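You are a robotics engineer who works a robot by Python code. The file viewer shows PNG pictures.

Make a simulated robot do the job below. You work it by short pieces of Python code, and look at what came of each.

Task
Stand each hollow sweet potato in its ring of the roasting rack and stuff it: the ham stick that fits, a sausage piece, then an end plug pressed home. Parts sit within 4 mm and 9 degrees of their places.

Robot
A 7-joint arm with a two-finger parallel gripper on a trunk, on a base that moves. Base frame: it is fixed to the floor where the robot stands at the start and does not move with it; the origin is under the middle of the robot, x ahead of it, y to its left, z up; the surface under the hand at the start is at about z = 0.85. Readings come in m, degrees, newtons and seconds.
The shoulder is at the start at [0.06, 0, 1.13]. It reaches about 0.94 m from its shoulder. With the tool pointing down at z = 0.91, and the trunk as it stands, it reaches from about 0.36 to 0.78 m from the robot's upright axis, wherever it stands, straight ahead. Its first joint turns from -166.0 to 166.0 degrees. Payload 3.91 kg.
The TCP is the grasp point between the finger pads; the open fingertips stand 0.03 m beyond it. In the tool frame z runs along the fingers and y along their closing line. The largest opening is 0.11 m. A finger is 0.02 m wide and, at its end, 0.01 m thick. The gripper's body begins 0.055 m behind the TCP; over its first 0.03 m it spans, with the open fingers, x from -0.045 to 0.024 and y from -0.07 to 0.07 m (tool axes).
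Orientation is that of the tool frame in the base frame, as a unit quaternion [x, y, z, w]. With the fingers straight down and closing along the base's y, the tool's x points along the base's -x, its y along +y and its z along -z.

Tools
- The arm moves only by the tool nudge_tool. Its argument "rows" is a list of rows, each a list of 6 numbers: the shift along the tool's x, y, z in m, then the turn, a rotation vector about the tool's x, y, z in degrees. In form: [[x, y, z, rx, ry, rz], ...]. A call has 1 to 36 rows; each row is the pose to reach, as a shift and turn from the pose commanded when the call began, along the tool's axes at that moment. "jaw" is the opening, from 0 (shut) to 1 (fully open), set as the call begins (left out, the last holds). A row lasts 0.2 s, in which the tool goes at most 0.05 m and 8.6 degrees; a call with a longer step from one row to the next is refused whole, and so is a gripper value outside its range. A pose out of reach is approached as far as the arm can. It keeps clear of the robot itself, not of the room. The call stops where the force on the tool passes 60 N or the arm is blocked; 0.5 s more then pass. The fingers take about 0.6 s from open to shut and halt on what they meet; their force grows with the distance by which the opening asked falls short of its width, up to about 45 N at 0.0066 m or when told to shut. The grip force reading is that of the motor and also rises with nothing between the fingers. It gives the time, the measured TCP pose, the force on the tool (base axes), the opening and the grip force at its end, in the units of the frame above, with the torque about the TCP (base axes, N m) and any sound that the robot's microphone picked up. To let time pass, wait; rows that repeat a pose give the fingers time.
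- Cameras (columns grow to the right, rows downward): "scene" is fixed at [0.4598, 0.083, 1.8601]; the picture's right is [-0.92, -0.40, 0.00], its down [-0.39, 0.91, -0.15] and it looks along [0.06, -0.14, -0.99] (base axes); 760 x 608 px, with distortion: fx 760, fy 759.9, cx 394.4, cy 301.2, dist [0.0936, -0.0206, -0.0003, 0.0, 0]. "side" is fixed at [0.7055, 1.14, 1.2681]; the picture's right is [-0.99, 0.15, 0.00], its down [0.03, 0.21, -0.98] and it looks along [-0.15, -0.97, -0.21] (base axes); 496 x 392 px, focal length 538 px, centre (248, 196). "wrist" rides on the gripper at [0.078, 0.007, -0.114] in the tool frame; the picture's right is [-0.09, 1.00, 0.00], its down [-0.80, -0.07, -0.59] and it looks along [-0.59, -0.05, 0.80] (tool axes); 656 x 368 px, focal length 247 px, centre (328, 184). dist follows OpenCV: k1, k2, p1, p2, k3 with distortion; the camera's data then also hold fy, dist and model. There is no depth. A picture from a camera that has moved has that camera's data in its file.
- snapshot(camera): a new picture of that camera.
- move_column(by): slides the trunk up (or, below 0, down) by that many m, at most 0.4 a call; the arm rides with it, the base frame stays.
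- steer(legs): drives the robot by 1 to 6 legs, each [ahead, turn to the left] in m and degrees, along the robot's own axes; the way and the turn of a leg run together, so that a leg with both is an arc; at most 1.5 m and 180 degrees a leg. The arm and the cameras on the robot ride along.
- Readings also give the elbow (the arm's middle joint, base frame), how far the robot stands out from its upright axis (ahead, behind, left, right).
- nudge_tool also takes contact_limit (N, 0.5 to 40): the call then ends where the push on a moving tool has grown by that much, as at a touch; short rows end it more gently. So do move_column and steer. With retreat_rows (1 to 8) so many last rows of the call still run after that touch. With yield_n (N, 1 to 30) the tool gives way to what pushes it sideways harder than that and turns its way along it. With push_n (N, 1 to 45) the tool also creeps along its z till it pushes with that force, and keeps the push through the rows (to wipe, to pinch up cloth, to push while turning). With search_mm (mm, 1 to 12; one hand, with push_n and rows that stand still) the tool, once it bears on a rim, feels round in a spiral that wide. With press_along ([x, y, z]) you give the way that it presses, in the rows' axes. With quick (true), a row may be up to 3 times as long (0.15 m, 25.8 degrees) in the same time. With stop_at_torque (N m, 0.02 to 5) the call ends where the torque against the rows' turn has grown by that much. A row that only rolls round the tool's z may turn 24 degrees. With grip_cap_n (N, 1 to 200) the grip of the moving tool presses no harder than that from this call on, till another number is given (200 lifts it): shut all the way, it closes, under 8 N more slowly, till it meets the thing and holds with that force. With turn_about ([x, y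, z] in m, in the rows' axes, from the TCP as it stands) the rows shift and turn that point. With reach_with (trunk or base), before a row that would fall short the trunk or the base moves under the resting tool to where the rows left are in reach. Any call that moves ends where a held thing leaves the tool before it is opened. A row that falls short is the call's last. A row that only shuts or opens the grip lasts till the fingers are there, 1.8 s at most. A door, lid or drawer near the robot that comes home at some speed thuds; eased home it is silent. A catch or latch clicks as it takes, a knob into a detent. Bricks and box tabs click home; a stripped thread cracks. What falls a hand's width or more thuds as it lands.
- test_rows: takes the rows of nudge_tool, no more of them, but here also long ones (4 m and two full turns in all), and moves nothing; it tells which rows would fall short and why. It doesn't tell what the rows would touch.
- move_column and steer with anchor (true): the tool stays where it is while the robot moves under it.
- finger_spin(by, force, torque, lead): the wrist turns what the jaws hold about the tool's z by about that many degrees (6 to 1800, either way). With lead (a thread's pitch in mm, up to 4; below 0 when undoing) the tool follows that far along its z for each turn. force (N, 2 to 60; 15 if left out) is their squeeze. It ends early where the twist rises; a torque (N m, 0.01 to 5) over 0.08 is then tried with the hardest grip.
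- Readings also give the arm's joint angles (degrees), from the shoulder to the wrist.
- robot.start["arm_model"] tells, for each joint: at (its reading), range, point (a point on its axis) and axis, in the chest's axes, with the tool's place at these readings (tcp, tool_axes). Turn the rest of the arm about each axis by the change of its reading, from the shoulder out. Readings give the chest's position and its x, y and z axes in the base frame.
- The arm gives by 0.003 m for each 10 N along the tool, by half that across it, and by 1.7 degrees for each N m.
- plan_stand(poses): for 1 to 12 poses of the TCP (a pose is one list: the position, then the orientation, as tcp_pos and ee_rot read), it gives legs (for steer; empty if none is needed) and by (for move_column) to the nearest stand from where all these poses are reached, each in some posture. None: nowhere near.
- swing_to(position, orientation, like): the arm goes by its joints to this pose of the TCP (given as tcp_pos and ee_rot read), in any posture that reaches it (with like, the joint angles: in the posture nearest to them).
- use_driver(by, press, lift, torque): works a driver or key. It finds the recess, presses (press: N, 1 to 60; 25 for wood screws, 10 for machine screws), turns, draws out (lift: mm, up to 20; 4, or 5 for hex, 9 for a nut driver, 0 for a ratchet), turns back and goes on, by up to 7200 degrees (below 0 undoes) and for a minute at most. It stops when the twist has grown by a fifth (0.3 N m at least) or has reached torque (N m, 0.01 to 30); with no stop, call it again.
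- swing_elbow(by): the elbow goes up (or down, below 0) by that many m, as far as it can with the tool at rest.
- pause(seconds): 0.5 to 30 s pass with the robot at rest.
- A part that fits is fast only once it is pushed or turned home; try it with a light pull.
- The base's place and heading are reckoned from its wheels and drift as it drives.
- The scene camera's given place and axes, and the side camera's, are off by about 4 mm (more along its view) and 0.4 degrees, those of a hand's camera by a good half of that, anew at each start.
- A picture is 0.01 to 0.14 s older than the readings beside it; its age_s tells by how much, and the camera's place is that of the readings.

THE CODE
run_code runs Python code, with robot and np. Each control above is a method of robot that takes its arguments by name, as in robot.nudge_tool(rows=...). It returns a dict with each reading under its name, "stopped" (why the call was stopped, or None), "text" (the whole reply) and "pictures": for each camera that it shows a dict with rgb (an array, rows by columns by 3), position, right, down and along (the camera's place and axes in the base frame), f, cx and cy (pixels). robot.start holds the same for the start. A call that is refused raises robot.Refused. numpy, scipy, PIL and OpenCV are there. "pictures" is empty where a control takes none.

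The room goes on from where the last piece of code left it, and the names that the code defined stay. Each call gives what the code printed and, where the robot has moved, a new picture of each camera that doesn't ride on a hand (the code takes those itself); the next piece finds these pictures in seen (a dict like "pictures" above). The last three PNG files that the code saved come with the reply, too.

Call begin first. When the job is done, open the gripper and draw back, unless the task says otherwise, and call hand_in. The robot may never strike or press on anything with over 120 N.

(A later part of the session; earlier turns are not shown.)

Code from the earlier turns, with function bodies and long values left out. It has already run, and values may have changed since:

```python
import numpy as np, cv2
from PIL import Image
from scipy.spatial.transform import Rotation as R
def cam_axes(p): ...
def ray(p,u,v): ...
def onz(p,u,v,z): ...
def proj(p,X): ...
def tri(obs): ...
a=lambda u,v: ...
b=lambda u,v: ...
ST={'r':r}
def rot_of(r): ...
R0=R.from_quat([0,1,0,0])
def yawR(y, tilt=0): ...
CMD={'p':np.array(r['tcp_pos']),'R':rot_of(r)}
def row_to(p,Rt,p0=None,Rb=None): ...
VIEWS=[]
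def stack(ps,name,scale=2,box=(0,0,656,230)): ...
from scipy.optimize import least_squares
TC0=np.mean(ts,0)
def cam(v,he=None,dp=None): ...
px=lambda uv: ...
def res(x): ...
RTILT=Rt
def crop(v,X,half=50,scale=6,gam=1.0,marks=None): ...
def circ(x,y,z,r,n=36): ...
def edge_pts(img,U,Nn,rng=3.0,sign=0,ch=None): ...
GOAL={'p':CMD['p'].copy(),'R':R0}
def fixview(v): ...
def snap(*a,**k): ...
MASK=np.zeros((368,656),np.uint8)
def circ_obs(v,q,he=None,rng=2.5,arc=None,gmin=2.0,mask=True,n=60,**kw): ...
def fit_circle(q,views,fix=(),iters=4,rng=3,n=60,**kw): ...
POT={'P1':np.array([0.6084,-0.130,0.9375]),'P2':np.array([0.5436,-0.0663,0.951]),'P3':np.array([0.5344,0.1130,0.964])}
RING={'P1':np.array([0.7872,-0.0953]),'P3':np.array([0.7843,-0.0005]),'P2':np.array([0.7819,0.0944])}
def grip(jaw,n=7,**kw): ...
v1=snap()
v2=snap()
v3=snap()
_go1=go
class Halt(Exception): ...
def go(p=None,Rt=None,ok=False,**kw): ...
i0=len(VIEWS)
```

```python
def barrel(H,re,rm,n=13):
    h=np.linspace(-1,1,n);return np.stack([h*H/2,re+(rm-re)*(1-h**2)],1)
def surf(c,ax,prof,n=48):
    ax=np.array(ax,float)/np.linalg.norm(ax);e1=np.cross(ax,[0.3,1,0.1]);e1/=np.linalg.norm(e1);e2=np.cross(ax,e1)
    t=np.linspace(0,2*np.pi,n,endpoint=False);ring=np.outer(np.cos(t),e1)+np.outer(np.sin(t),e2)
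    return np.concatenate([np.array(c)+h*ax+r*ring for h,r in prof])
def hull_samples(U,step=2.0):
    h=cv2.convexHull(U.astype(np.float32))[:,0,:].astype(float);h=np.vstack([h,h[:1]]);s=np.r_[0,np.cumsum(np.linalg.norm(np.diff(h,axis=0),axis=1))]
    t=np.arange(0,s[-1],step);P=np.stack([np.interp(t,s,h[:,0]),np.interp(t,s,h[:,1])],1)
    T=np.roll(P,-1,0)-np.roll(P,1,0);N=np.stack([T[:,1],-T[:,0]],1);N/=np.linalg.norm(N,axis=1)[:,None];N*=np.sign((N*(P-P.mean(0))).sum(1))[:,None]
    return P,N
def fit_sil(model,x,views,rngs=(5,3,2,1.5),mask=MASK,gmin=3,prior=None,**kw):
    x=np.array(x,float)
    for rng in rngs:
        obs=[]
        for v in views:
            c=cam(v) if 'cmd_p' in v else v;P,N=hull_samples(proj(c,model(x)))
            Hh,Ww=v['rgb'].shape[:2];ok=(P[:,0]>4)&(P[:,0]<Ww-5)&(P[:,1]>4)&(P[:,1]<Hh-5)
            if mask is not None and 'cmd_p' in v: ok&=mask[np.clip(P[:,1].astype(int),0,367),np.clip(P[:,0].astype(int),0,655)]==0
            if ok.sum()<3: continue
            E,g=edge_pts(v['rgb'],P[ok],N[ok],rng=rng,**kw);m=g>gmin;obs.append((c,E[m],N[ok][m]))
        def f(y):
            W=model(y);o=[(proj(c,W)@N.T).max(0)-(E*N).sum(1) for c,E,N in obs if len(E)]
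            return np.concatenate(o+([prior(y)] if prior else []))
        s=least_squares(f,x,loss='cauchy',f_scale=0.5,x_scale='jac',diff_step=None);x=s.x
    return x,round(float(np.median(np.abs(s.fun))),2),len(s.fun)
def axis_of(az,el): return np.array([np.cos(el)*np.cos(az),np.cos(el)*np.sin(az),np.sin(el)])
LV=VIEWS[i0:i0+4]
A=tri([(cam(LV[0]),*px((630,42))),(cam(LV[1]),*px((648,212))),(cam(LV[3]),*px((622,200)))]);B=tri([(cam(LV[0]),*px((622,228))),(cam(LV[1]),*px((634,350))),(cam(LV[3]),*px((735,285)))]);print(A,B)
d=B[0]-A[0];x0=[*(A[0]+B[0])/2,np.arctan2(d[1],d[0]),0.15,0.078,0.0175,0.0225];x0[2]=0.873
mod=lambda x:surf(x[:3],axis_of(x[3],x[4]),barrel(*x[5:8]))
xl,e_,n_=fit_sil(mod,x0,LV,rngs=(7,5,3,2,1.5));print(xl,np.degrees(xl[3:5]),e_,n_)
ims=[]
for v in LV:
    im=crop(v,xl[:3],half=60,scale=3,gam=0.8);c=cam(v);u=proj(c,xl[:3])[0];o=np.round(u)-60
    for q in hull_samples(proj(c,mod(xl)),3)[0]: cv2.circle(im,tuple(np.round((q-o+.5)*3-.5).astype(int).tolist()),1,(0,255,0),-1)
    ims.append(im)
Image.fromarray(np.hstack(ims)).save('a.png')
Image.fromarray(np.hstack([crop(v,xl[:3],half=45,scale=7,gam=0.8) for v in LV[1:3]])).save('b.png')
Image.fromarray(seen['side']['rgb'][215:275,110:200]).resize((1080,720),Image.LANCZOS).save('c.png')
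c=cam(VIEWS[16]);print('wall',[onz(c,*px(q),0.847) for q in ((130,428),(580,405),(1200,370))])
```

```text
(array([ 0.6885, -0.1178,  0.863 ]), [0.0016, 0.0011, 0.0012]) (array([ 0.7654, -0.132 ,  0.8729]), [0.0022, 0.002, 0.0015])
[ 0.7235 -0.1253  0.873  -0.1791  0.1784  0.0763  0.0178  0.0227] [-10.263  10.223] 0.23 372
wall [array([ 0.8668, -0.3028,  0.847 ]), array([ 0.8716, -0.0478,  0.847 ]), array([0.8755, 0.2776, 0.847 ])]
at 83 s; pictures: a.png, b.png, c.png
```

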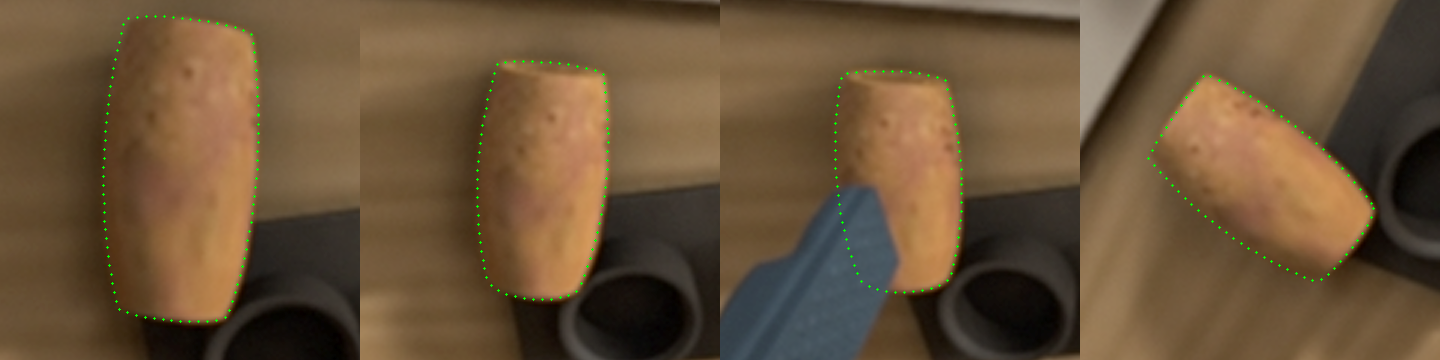

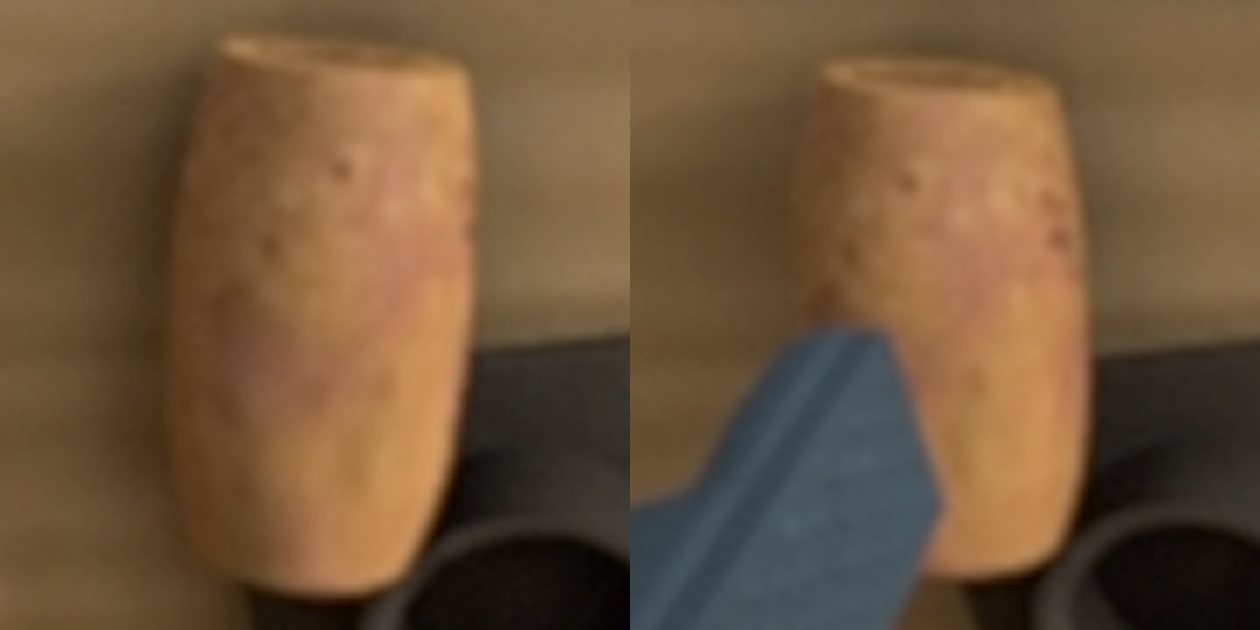

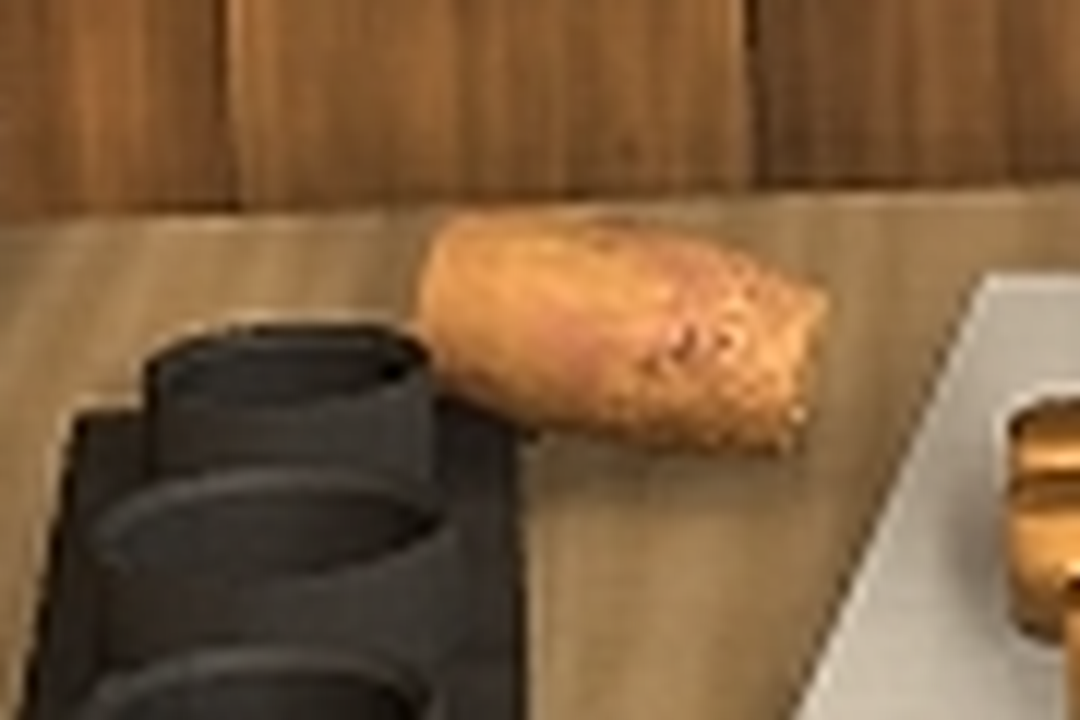

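```python
LY=xl.copy()
modu=lambda x:surf([x[0],x[1],(x[2]+x[3])/2],[0,0,1],barrel(x[3]-x[2],x[4],x[5]))
for n,re,rm in (('P1',0.0175,0.0226),('P2',0.0198,0.025),('P3',0.0225,0.028)):
    print(n,fit_sil(modu,[*POT[n][:2],0.859,POT[n][2],re,rm],VIEWS[:15],rngs=(2.5,2,1.5),gmin=5))
go([*POT['P2'][:2],1.04],R0,jaw=0.66)
go([*POT['P2'][:2],0.99]);go([*POT['P2'][:2],0.918],v=0.06);v1=snap()
grip(0,8,grip_cap_n=35);v2=snap()
go([*POT['P2'][:2],0.924],v=0.02,hold=10);v3=snap();print(ST['r'].get('mean force'))
stack([v1,v2,v3],'a.png',scale=3,box=(128,50,528,230))
```

```text
P1 (array([ 0.6081, -0.1301,  0.8638,  0.9372,  0.0172,  0.0224]), 0.51, 615)
P2 (array([ 0.5439, -0.0671,  0.8613,  0.9505,  0.0199,  0.0257]), 0.35, 918)
P3 (array([0.5347, 0.1128, 0.8591, 0.9635, 0.0226, 0.0285]), 0.38, 965)
t 85.6 tcp [0.5441, -0.0686, 1.0409] err [ 0.5 -2.3  0.9] rot [ 0.11 -0.11  0.23] F [0.6, 0.5, -0.1] op 0.0727 g 0.1 {}
t 86.7 tcp [0.5429, -0.066, 0.9902] err [-0.7  0.3  0.2] rot [ 0.11 -0.11  0.23] F [-0.2, 0.4, -0.9] op 0.0727 g 0.1 {}
t 88.9 tcp [0.5431, -0.0668, 0.9187] err [-0.5 -0.5  0.7] rot [0.11 0.   0.23] F [0.4, -0.7, 0.2] op 0.0727 g 0.0 {}
grip None op 0.0507 g 31.3 F [-0.14, 0.03, 0.23] []
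t 93.7 tcp [0.5437, -0.0667, 0.9231] err [ 0.1 -0.4 -0.9] rot [0.11 0.   0.23] F [-0.3, 0.5, -1.7] op 0.0507 g 31.1 {}
[0.02, 0.07, -1.51]
at 94 s; pictures: scene, side, a.png
```

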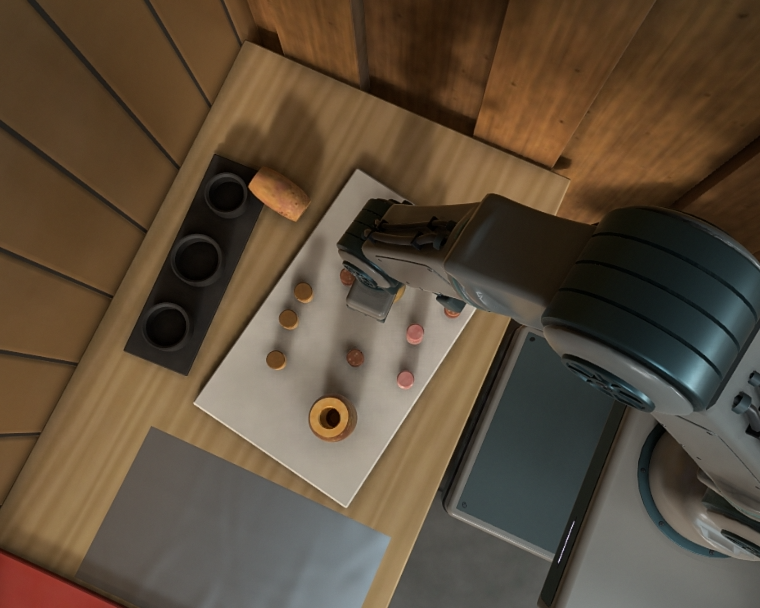

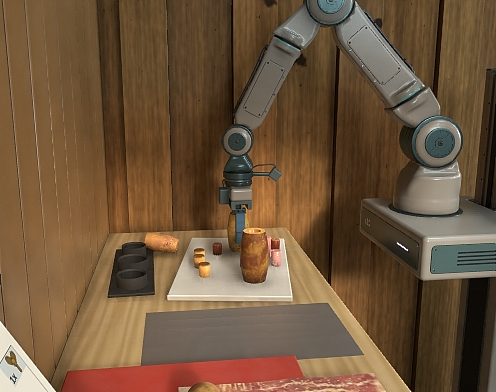

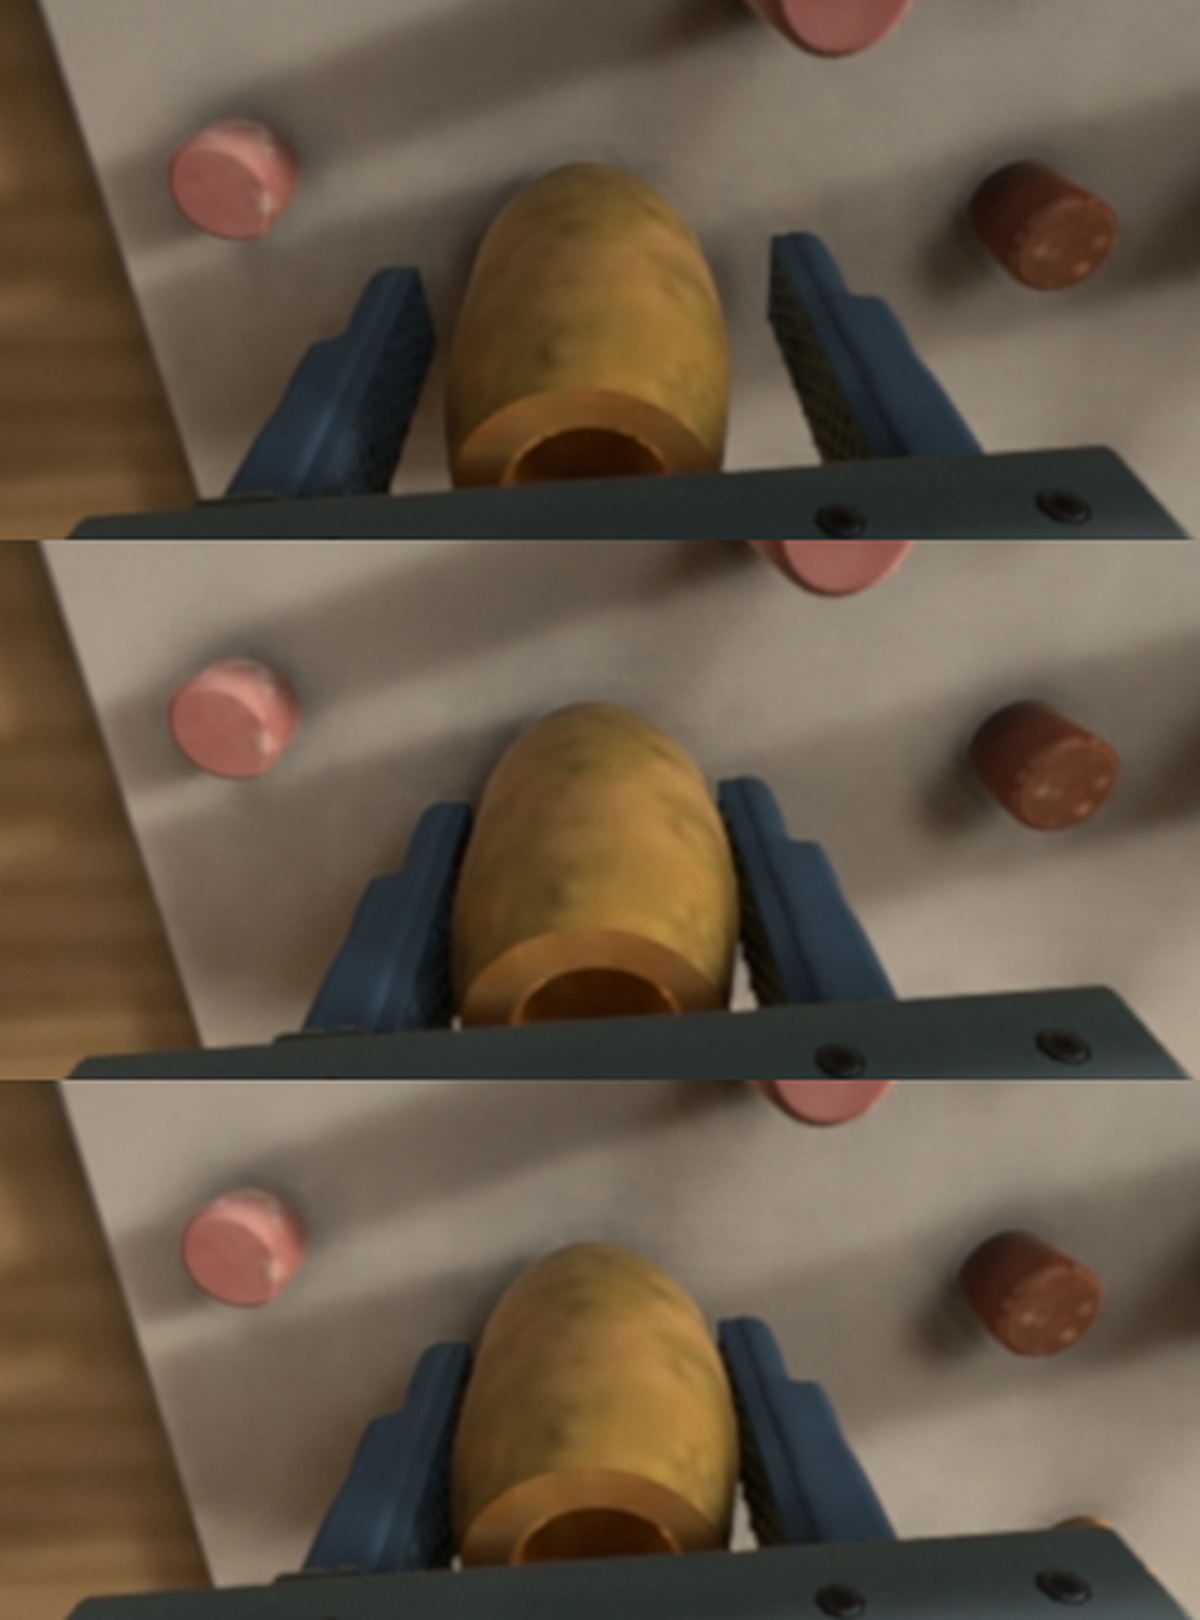

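```python
go([*POT['P2'][:2],0.95],v=0.05)
for P in ([0.568,-0.108],[0.635,-0.09],[0.69,-0.05],[0.715,0.06]):
    go([*P,0.95],v=0.06)
tp=RING['P2']+[0,-0.001]
go([*tp,0.952],v=0.06,hold=2);v1=snap()
go([*tp,0.942],v=0.03,hold=2);v2=snap()
stack([v1,v2],'a.png',scale=3,box=(128,50,528,230))
Image.fromarray(robot.snapshot(camera='side')['pictures']['side']['rgb'][180:310,80:210]).resize((1040,1040),Image.LANCZOS).save('b.png')
```

```text
t 94.8 tcp [0.5445, -0.0672, 0.9494] err [ 0.9 -0.9 -0.6] rot [0.11 0.   0.23] F [-0.1, -0.4, -0.9] op 0.0507 g 31.5 {}
t 96.6 tcp [0.5691, -0.1084, 0.9499] err [ 1.1 -0.4 -0.1] rot [0.11 0.   0.23] F [0.4, -0.5, -1.8] op 0.0507 g 31.0 {}
t 98.6 tcp [0.6362, -0.09, 0.9494] err [ 1.2  0.  -0.6] rot [0.11 0.   0.23] F [0.5, -0.3, -1.7] op 0.0507 g 31.5 {}
t 100.4 tcp [0.6887, -0.048, 0.9516] err [-1.3  2.   1.6] rot [0.11 0.   0.23] F [-0.7, -0.1, -1.1] op 0.0507 g 31.3 {}
t 103.5 tcp [0.7156, 0.0597, 0.9504] err [ 0.6 -0.3  0.4] rot [0.11 0.   0.23] F [-0.7, 0.4, -1.4] op 0.0507 g 31.2 {}
t 105.8 tcp [0.7814, 0.0939, 0.9517] err [-0.5  0.5 -0.3] rot [0.11 0.   0.23] F [0.3, 0.3, -1.5] op 0.0507 g 31.2 {}
t 106.7 tcp [0.7825, 0.0941, 0.9413] err [ 0.6  0.7 -0.7] rot [0.11 0.   0.23] F [-0.1, -0.1, -0.9] op 0.0507 g 31.9 {}
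at 107 s; pictures: scene, side, a.png, b.png
```

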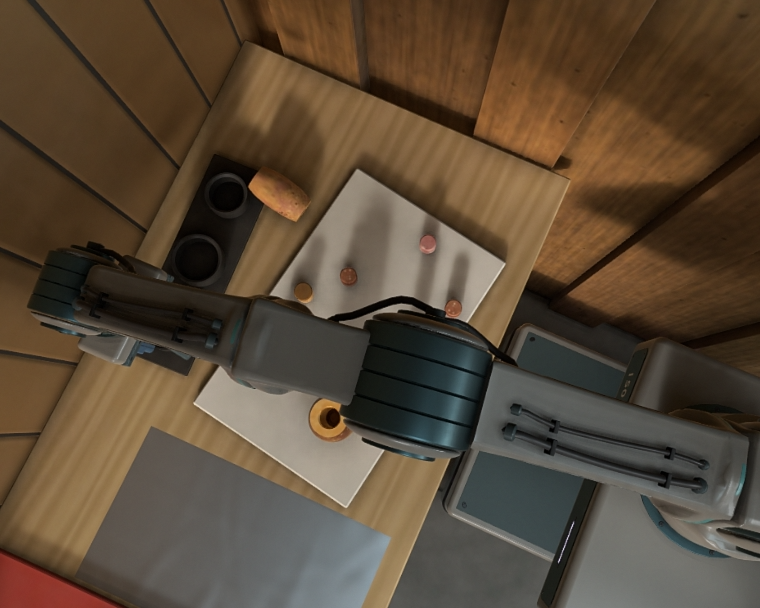

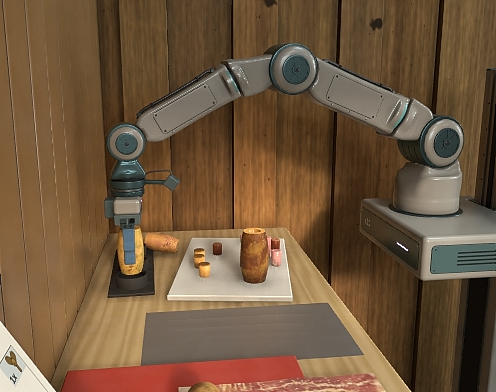

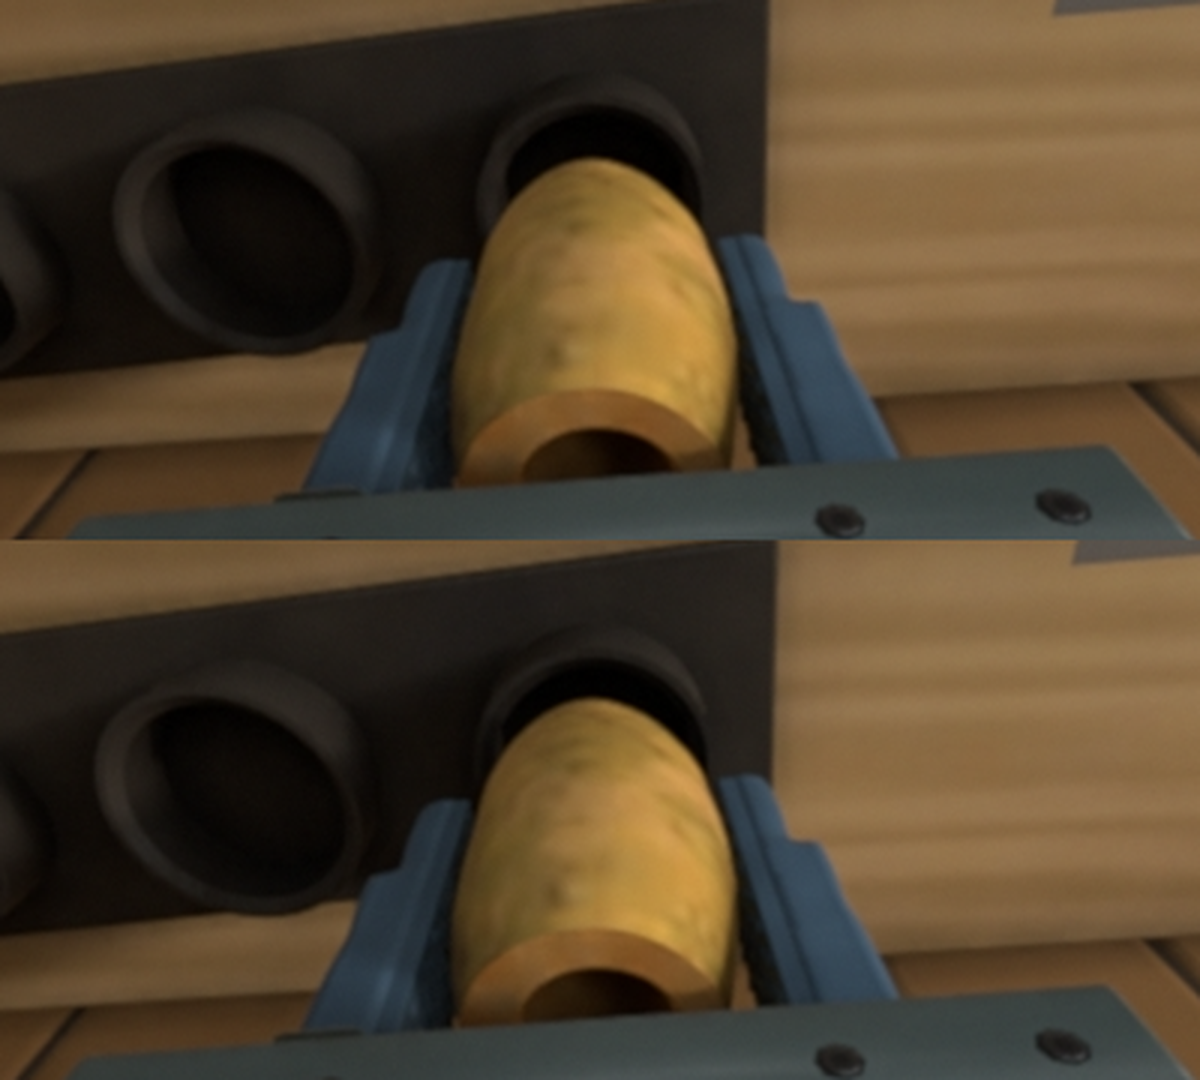

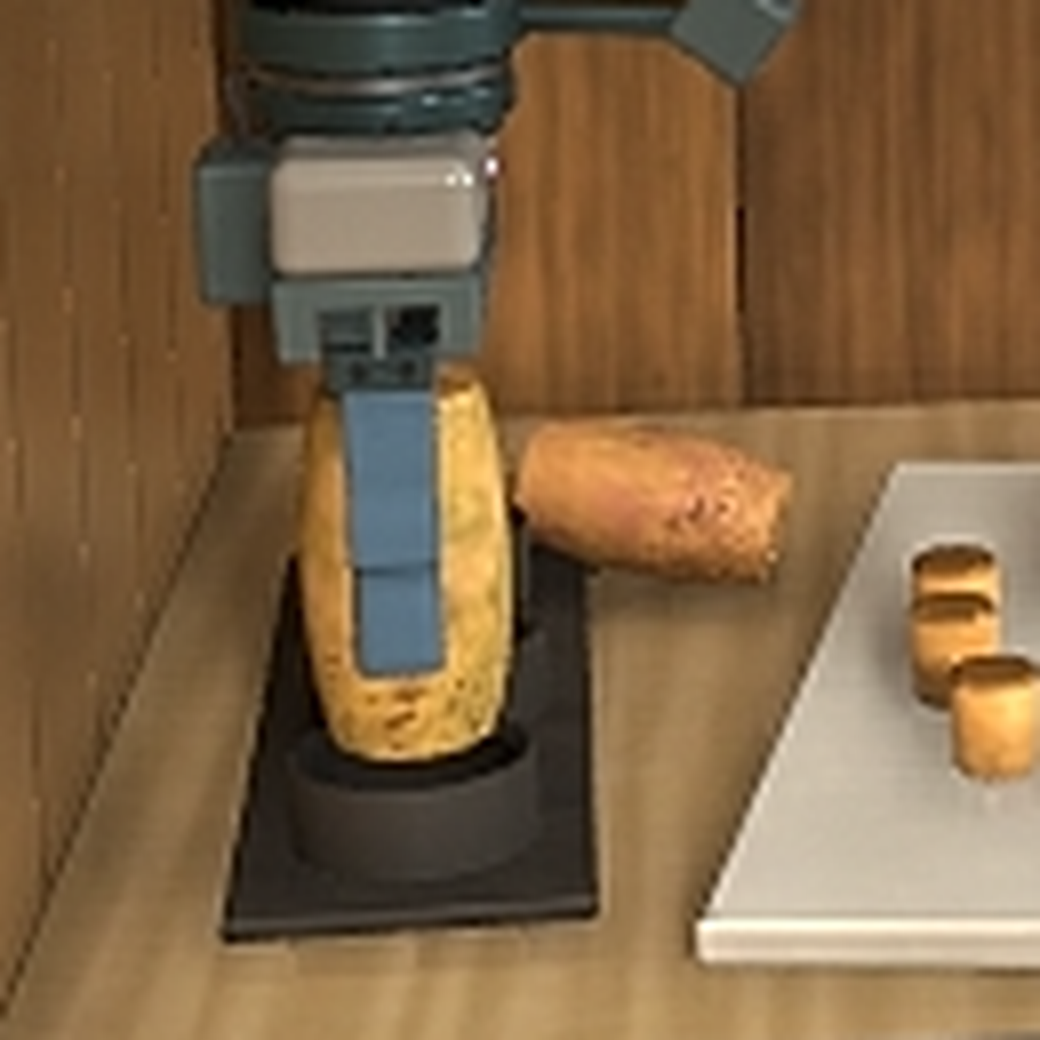

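```python
r=go([*tp,0.922],v=0.02,contact_limit=4);
if not r['stopped']: r=go([*tp,0.906],v=0.006,contact_limit=4)
print(r['text'])
r=robot.pause(seconds=0.6);print(r['ft_force'],r.get('mean force'),r['tcp_pos'])
Image.fromarray(robot.snapshot(camera='side')['pictures']['side']['rgb'][200:310,80:210]).resize((1040,880),Image.LANCZOS).save('b.png')
```

```text
t 108.3 tcp [0.7819, 0.094, 0.9213] err [ 0.   0.6 -0.7] rot [0.11 0.   0.23] F [0.0, -0.7, -1.1] op 0.0507 g 31.7 {}
STOP/FORCE: stopped in row 10: the force on the tool changed by as much as was asked; the commanded pose now lies on the row's line, as far along as the tool got
t 110.8 tcp [0.7815, 0.0937, 0.9144] err [-0.4  0.3  8.4] rot [0.11 0.   0.23] F [0.5, 0.2, 0.9] op 0.0507 g 31.6 {}
clock: 110.8
tcp_pos: [0.7815, 0.0937, 0.9144]
ee_rot: [-0.002, 1.0, 0.001, 0.0]
ft_force: [0.5, 0.2, 0.9]
moment: [-0.02, -0.03, 0.0]
opening: 0.0507
grip_force: 31.6
joint angles: [-9.2, 63.0, -2.6, 58.5, 2.7, 58.6, 6.4]
elbow: [0.4629, 0.0571, 1.2675]
joints allow a turn about the tool's z of: [190.0, -200.0]
trunk travel left (down, up): [-0.575, 0.035]
robot x, y, heading: [0.0557, -0.0006, -0.1]
stands out: [0.775, 0.25, 0.258, 0.258]
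chest position: [0.0535, -0.0003, 1.1303]
chest axes: [[1.0, -0.0002, 0.0], [0.0002, 1.0, -0.0001], [0.0, 0.0001, 1.0]]
stopped in row 10: the force on the tool changed by as much as was asked; the commanded pose now lies on the row's line, as far along as the tool got
[0.1, -0.3, 0.9] [-0.44, -0.44, 0.48] [0.7815, 0.0937, 0.9144]
at 111 s; pictures: scene, side, b.png
```

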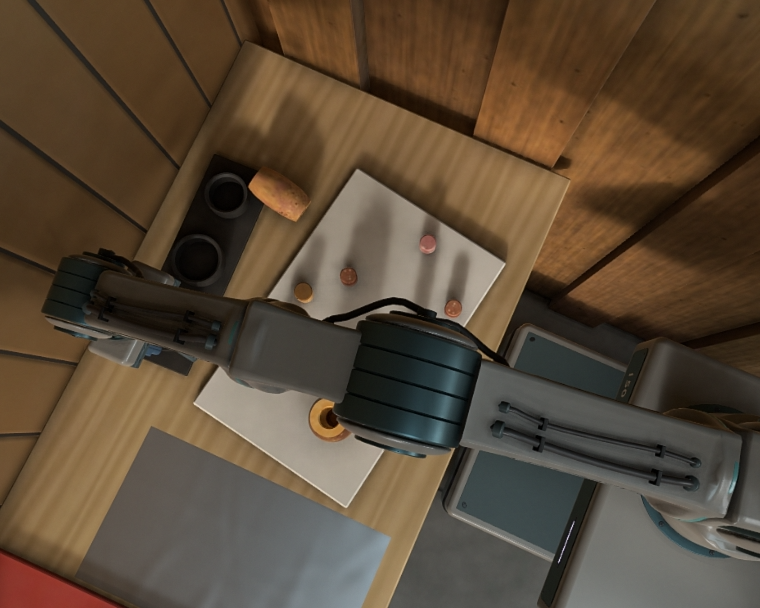

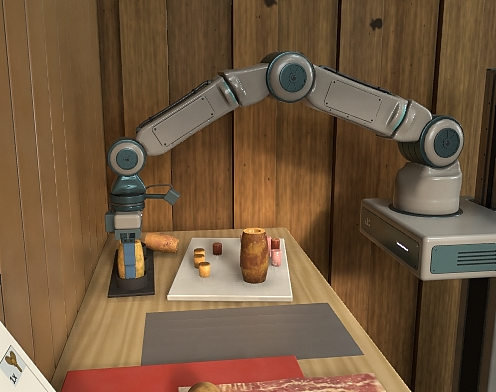

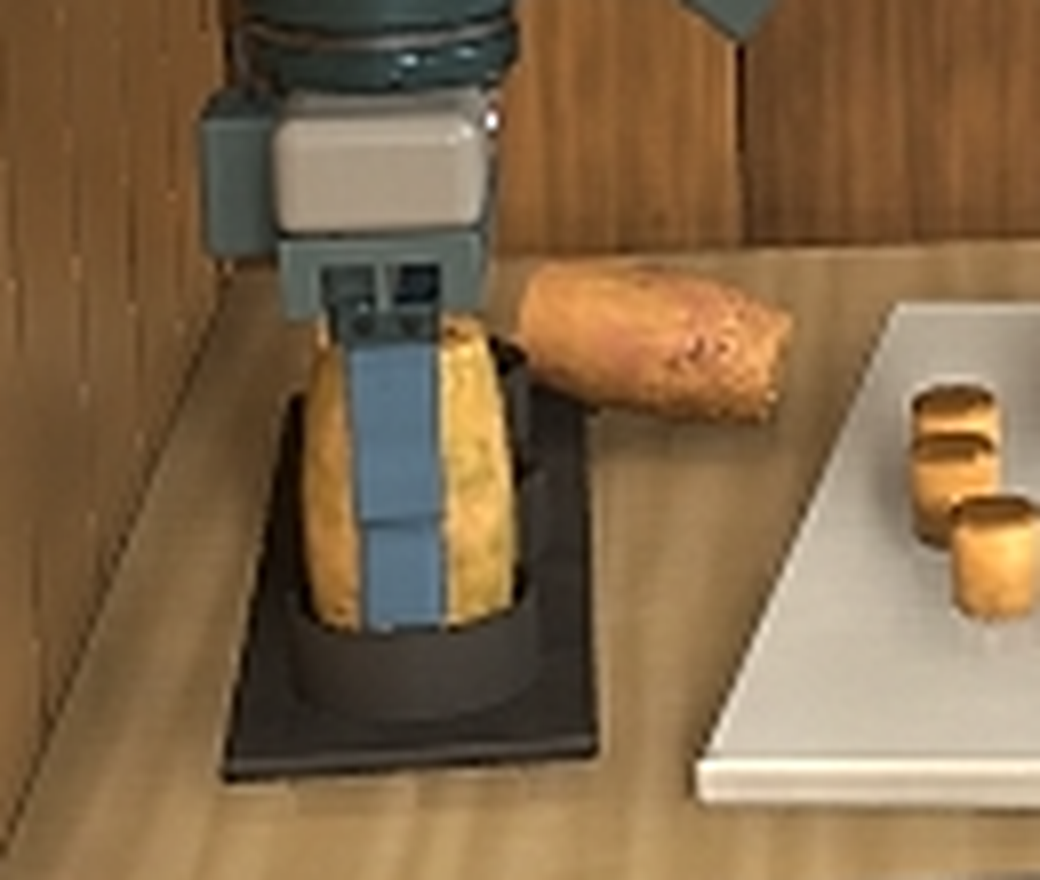

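```python
CMD['p']=np.array([*tp,0.9144]);GOAL['p']=CMD['p'].copy()
def go(p=None,Rt=None,ok=False,**kw):
    p0=CMD['p'].copy();tg=GOAL['p'].copy() if p is None else np.array(p,float)
    r=_go1(p,Rt,**kw)
    if r['stopped'] and "row's line" in r['stopped']:
        d=(tg-p0)/np.linalg.norm(tg-p0);CMD['p']=p0+d*((np.array(r['tcp_pos'])-p0)@d);GOAL['p']=CMD['p'].copy()
    if r['stopped'] and ('left the tool' in r['stopped'] or (not ok and 'contact_limit' not in kw and 'push_n' not in kw)): print(r['text']);raise Halt(r['stopped'])
    return r
v1=snap();grip(0.62,5);v2=snap()
go([*tp,1.0],v=0.06,hold=2);v3=snap()
stack([v1,v2,v3],'a.png',scale=3,box=(128,50,528,230))
print(fit_circle([*RING['P2'],0.947,0.0197],[v3],fix=(2,),gmin=5),fit_circle([*RING['P2'],0.947,0.0197],[v3],fix=(3,),gmin=5))
# plan for the lying potato
az,el=LY[3],LY[4];axL=axis_of(az,el);TH=22
Rg=yawR(np.degrees(az))*(R0.inv()*RTILT)**(TH/15);zg=Rg.apply([0,0,1]);print(zg,Rg.apply([0,1,0]))
pg=LY[:3]+0.003*axL-zg*0.015   # TCP 15 mm behind the contact, tips 15 mm beyond
print('pg',pg,'wrist',pg-0.205*zg,'tips',pg+Rg.apply([[0.01,0,0.03],[-0.01,0,0.03]]))
def Rput(yaw):
    # turn that takes the potato's axis to +z, with the closing line yawed
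    Rup=R.from_rotvec(-(np.pi/2-el)*np.array([-np.sin(az),np.cos(az),0]))
    return R.from_euler('z',yaw-np.degrees(az),degrees=True)*Rup
for yaw in (0,-10,-20,15):
    Q=Rput(yaw);Rp=Q*Rg;pp=np.array([*RING['P1'],0.8935])+Q.apply(pg-LY[:3])
    print(yaw,Q.apply(axL),'pp',pp,'z',Rp.apply([0,0,1]),'cam',pp+Rp.apply(TC0),'wrist',pp-0.205*Rp.apply([0,0,1]))
    print(robot.test_rows(rows=[row_to(pg-zg*0.06,Rg),row_to(pg,Rg),row_to(pg+[0,0,0.07],Rg),row_to(pp+[-0.06,0,0.07],Rp),row_to(pp+[0,0,0.04],Rp),row_to(pp,Rp)])['text'])
```

```text
grip None op 0.0676 g 0.0 F [-0.02, -0.28, -0.13] []
t 115.3 tcp [0.7829, 0.0944, 0.9986] err [ 1.   1.  -1.4] rot [0.11 0.   0.23] F [-0.1, -0.8, 0.2] op 0.0676 g 0.0 {}
(array([0.782 , 0.0936, 0.947 , 0.0198]), 0.2, 48) (array([0.7818, 0.0936, 0.9475, 0.0197]), 0.2, 48)
[-0.3686  0.0667 -0.9272] [0.1782 0.984  0.    ]
pg [ 0.732  -0.1268  0.8874] wrist [ 0.8075 -0.1405  1.0775] tips [[ 0.7118 -0.1232  0.8633]
 [ 0.73   -0.1265  0.8558]]
0 [-0. -0.  1.] pp [ 0.7745 -0.0953  0.9045] z [ 0.846  -0.     -0.5332] cam [ 0.6372 -0.0882  0.8991] wrist [ 0.6011 -0.0953  1.0138]
every row is in reach
-10 [-0.  0.  1.] pp [ 0.7747 -0.0931  0.9045] z [ 0.8331 -0.1469 -0.5332] cam [ 0.6407 -0.0623  0.8991] wrist [ 0.6039 -0.063   1.0138]
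every row is in reach
-20 [-0.  0.  1.] pp [ 0.7753 -0.091   0.9045] z [ 0.795  -0.2893 -0.5332] cam [ 0.6487 -0.0374  0.8991] wrist [ 0.6123 -0.0316  1.0138]
every row is in reach
15 [-0. -0.  1.] pp [ 0.7749 -0.0986  0.9045] z [ 0.8172  0.219  -0.5332] cam [ 0.6405 -0.1273  0.8991] wrist [ 0.6074 -0.1435  1.0138]
every row is in reach
at 115 s; pictures: scene, side, a.png
```

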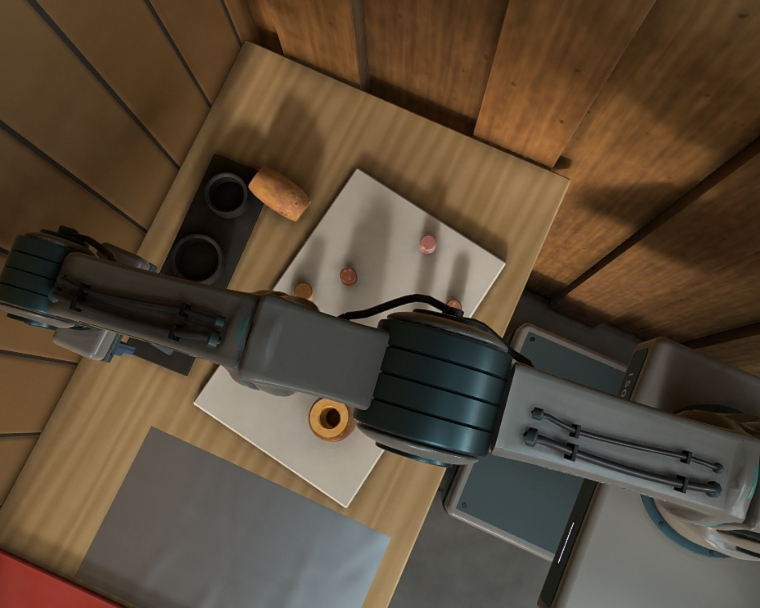

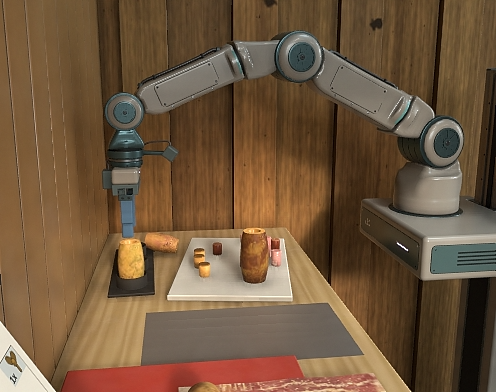

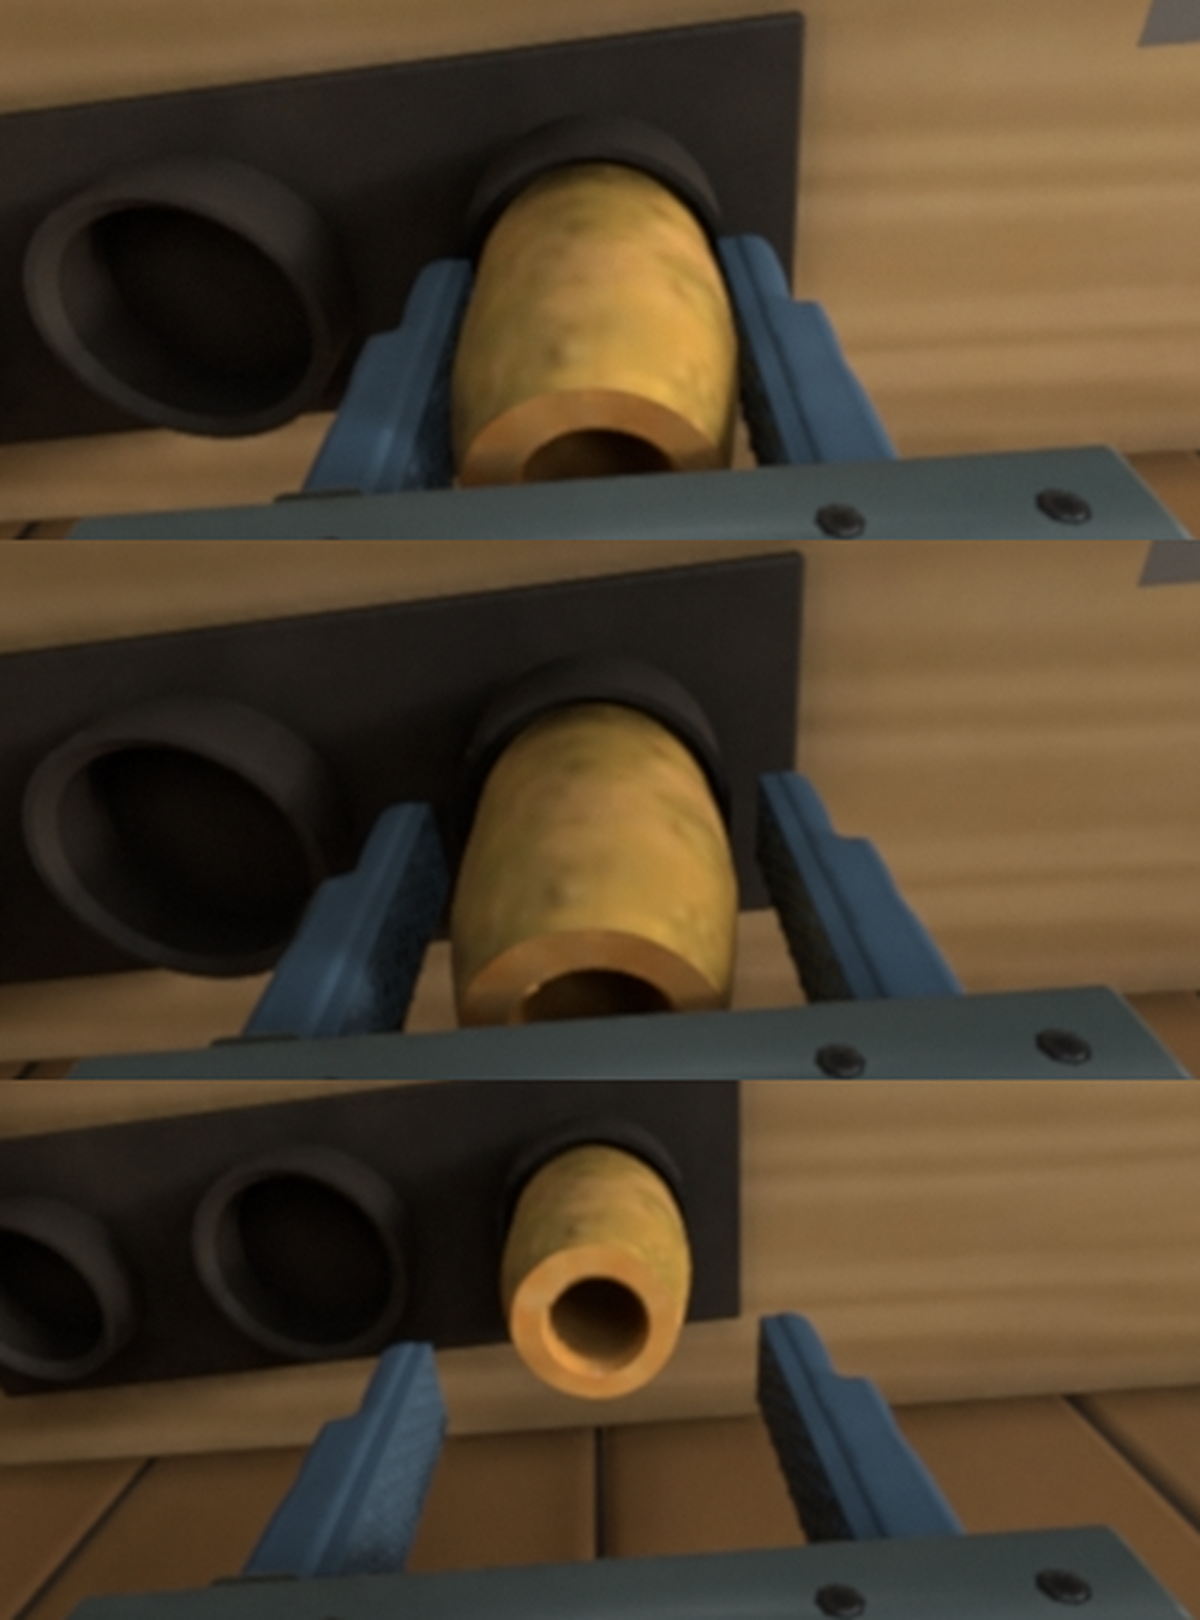

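```python
TH=20
Rg=yawR(np.degrees(az))*(R0.inv()*RTILT)**(TH/15);zg=Rg.apply([0,0,1])
pg=LY[:3]+0.003*axL-zg*0.015
go([0.74,0.0,1.02],R0,jaw=0.60)
go([0.70,-0.12,0.98],R0)
go([0.70,-0.122,0.96],Rg,w=20)
go(pg+[0,0,0.06],v=0.04,hold=2);v1=snap()
print(ST['r']['text'])
xl2=fit_sil(lambda x:mod(np.r_[x,LY[5:]]),LY[:5],[v1]+LV,mask=MASK,rngs=(3,2,1.5));print(xl2,LY)
stack([v1],'a.png',scale=3,box=(128,0,528,230))
Image.fromarray(robot.snapshot(camera='side')['pictures']['side']['rgb'][90:290,70:230]).resize((800,1000),Image.LANCZOS).save('b.png')
```

```text
t 117.3 tcp [0.7403, -0.0008, 1.0193] err [ 0.3 -0.8 -0.7] rot [0.11 0.   0.23] F [0.0, 0.9, 0.1] op 0.0658 g 0.1 {}
t 119.4 tcp [0.6994, -0.1216, 0.98] err [-0.6 -1.6  0. ] rot [0.11 0.   0.23] F [-0.9, 1.0, 0.9] op 0.0658 g 0.1 {}
t 121.5 tcp [0.7, -0.1201, 0.961] err [0.  1.9 1. ] rot [0.07 0.22 0.01] F [-0.7, -0.9, 0.2] op 0.0658 g 0.1 {}
t 123.4 tcp [0.7319, -0.126, 0.9484] err [0.4 0.7 0.8] rot [0.06 0.11 0.  ] F [-0.9, -0.7, -0.9] op 0.0658 g 0.1 {}
clock: 123.4
tcp_pos: [0.7319, -0.126, 0.9484]
ee_rot: [0.088, 0.981, 0.016, -0.174]
ft_force: [-0.9, -0.7, -0.9]
mean force: [0.38, -0.14, 0.17]
moment: [0.01, -0.01, 0.0]
opening: 0.0658
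grip_force: 0.1
joint angles: [9.6, 67.0, -5.1, 46.4, 3.9, 86.8, -3.1]
elbow: [0.4731, -0.0641, 1.2443]
joints allow a turn about the tool's z of: [190.0, -180.0]
trunk travel left (down, up): [-0.575, 0.035]
robot x, y, heading: [0.0557, -0.0006, -0.1]
stands out: [0.804, 0.25, 0.258, 0.258]
chest position: [0.0536, -0.0004, 1.1303]
chest axes: [[1.0, -0.0002, -0.0001], [0.0002, 1.0, 0.0], [0.0001, 0.0, 1.0]]
(array([ 0.7235, -0.1251,  0.8732, -0.1764,  0.176 ]), 0.32, 492) [ 0.7235 -0.1253  0.873  -0.1791  0.1784  0.0763  0.0178  0.0227]
at 123 s; pictures: scene, side, a.png, b.png
```

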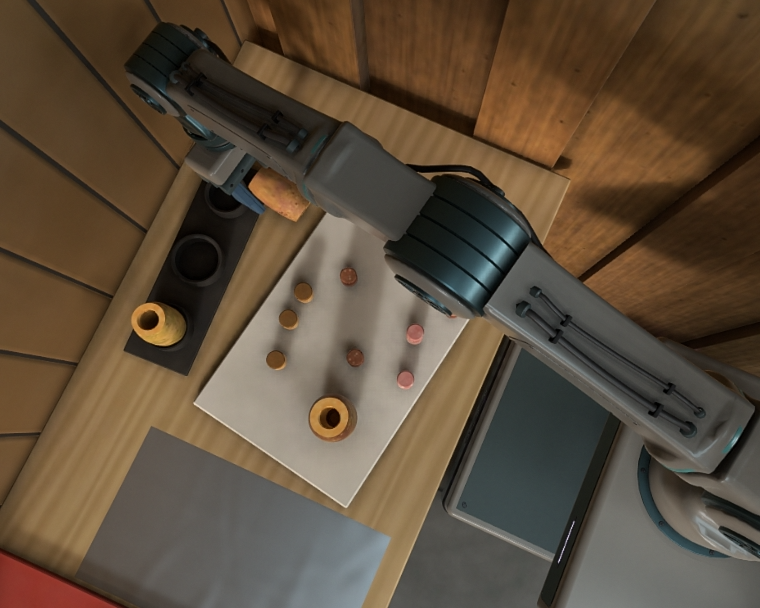

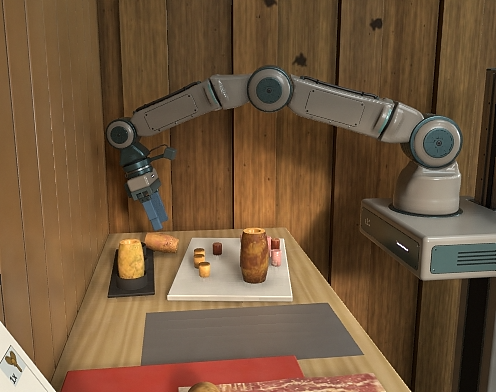

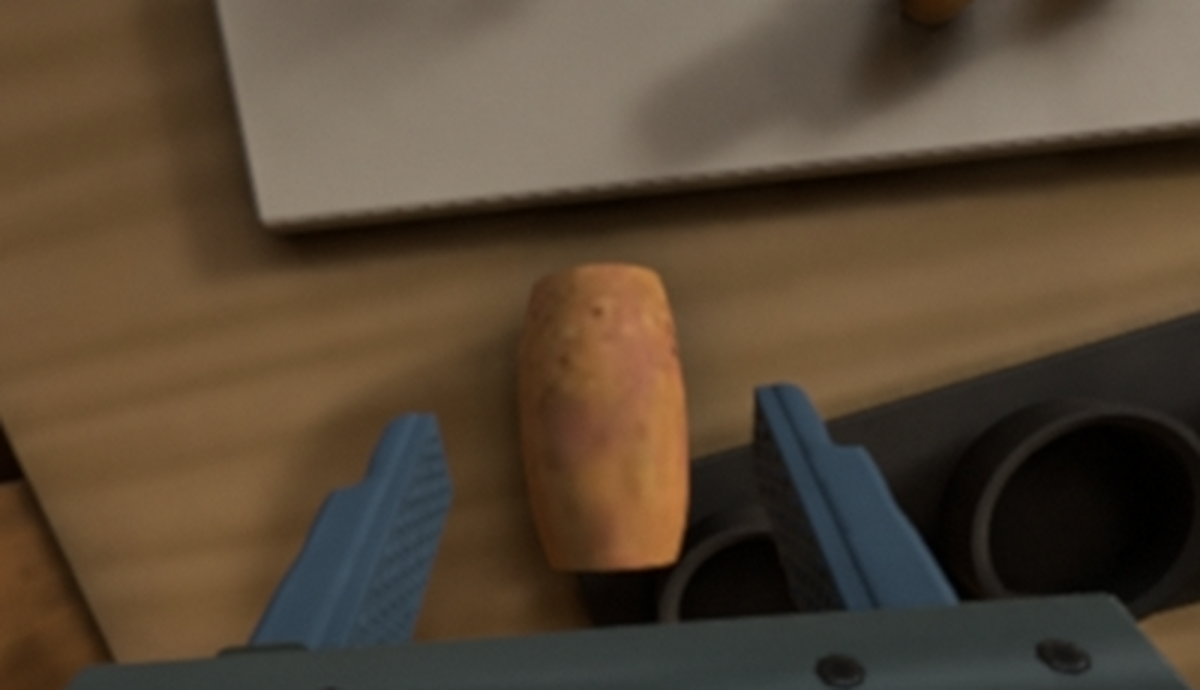

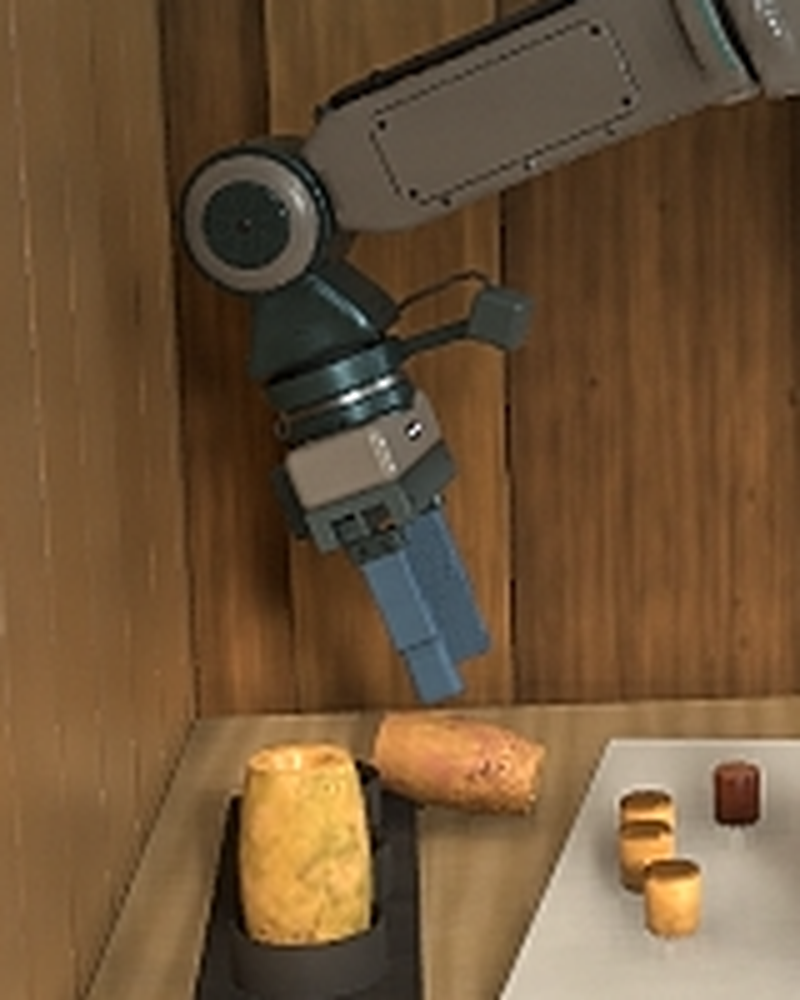

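```python
r=go(pg,v=0.025,contact_limit=4,hold=2);v1=snap()
if not r['stopped']:
    grip(0,8,grip_cap_n=38);v2=snap()
    stack([v1,v2],'a.png',scale=3,box=(128,0,528,230))
Image.fromarray(robot.snapshot(camera='side')['pictures']['side']['rgb'][170:290,90:230]).resize((980,840),Image.LANCZOS).save('b.png')
```

```text
t 126.6 tcp [0.7321, -0.1261, 0.8879] err [0.6 0.6 0.3] rot [0.06 0.11 0.  ] F [1.0, -1.2, -0.5] op 0.0658 g 0.0 {}
grip None op 0.0439 g 35.8 F [0.06, 0.08, 0.07] []
at 129 s; pictures: scene, side, a.png, b.png
```

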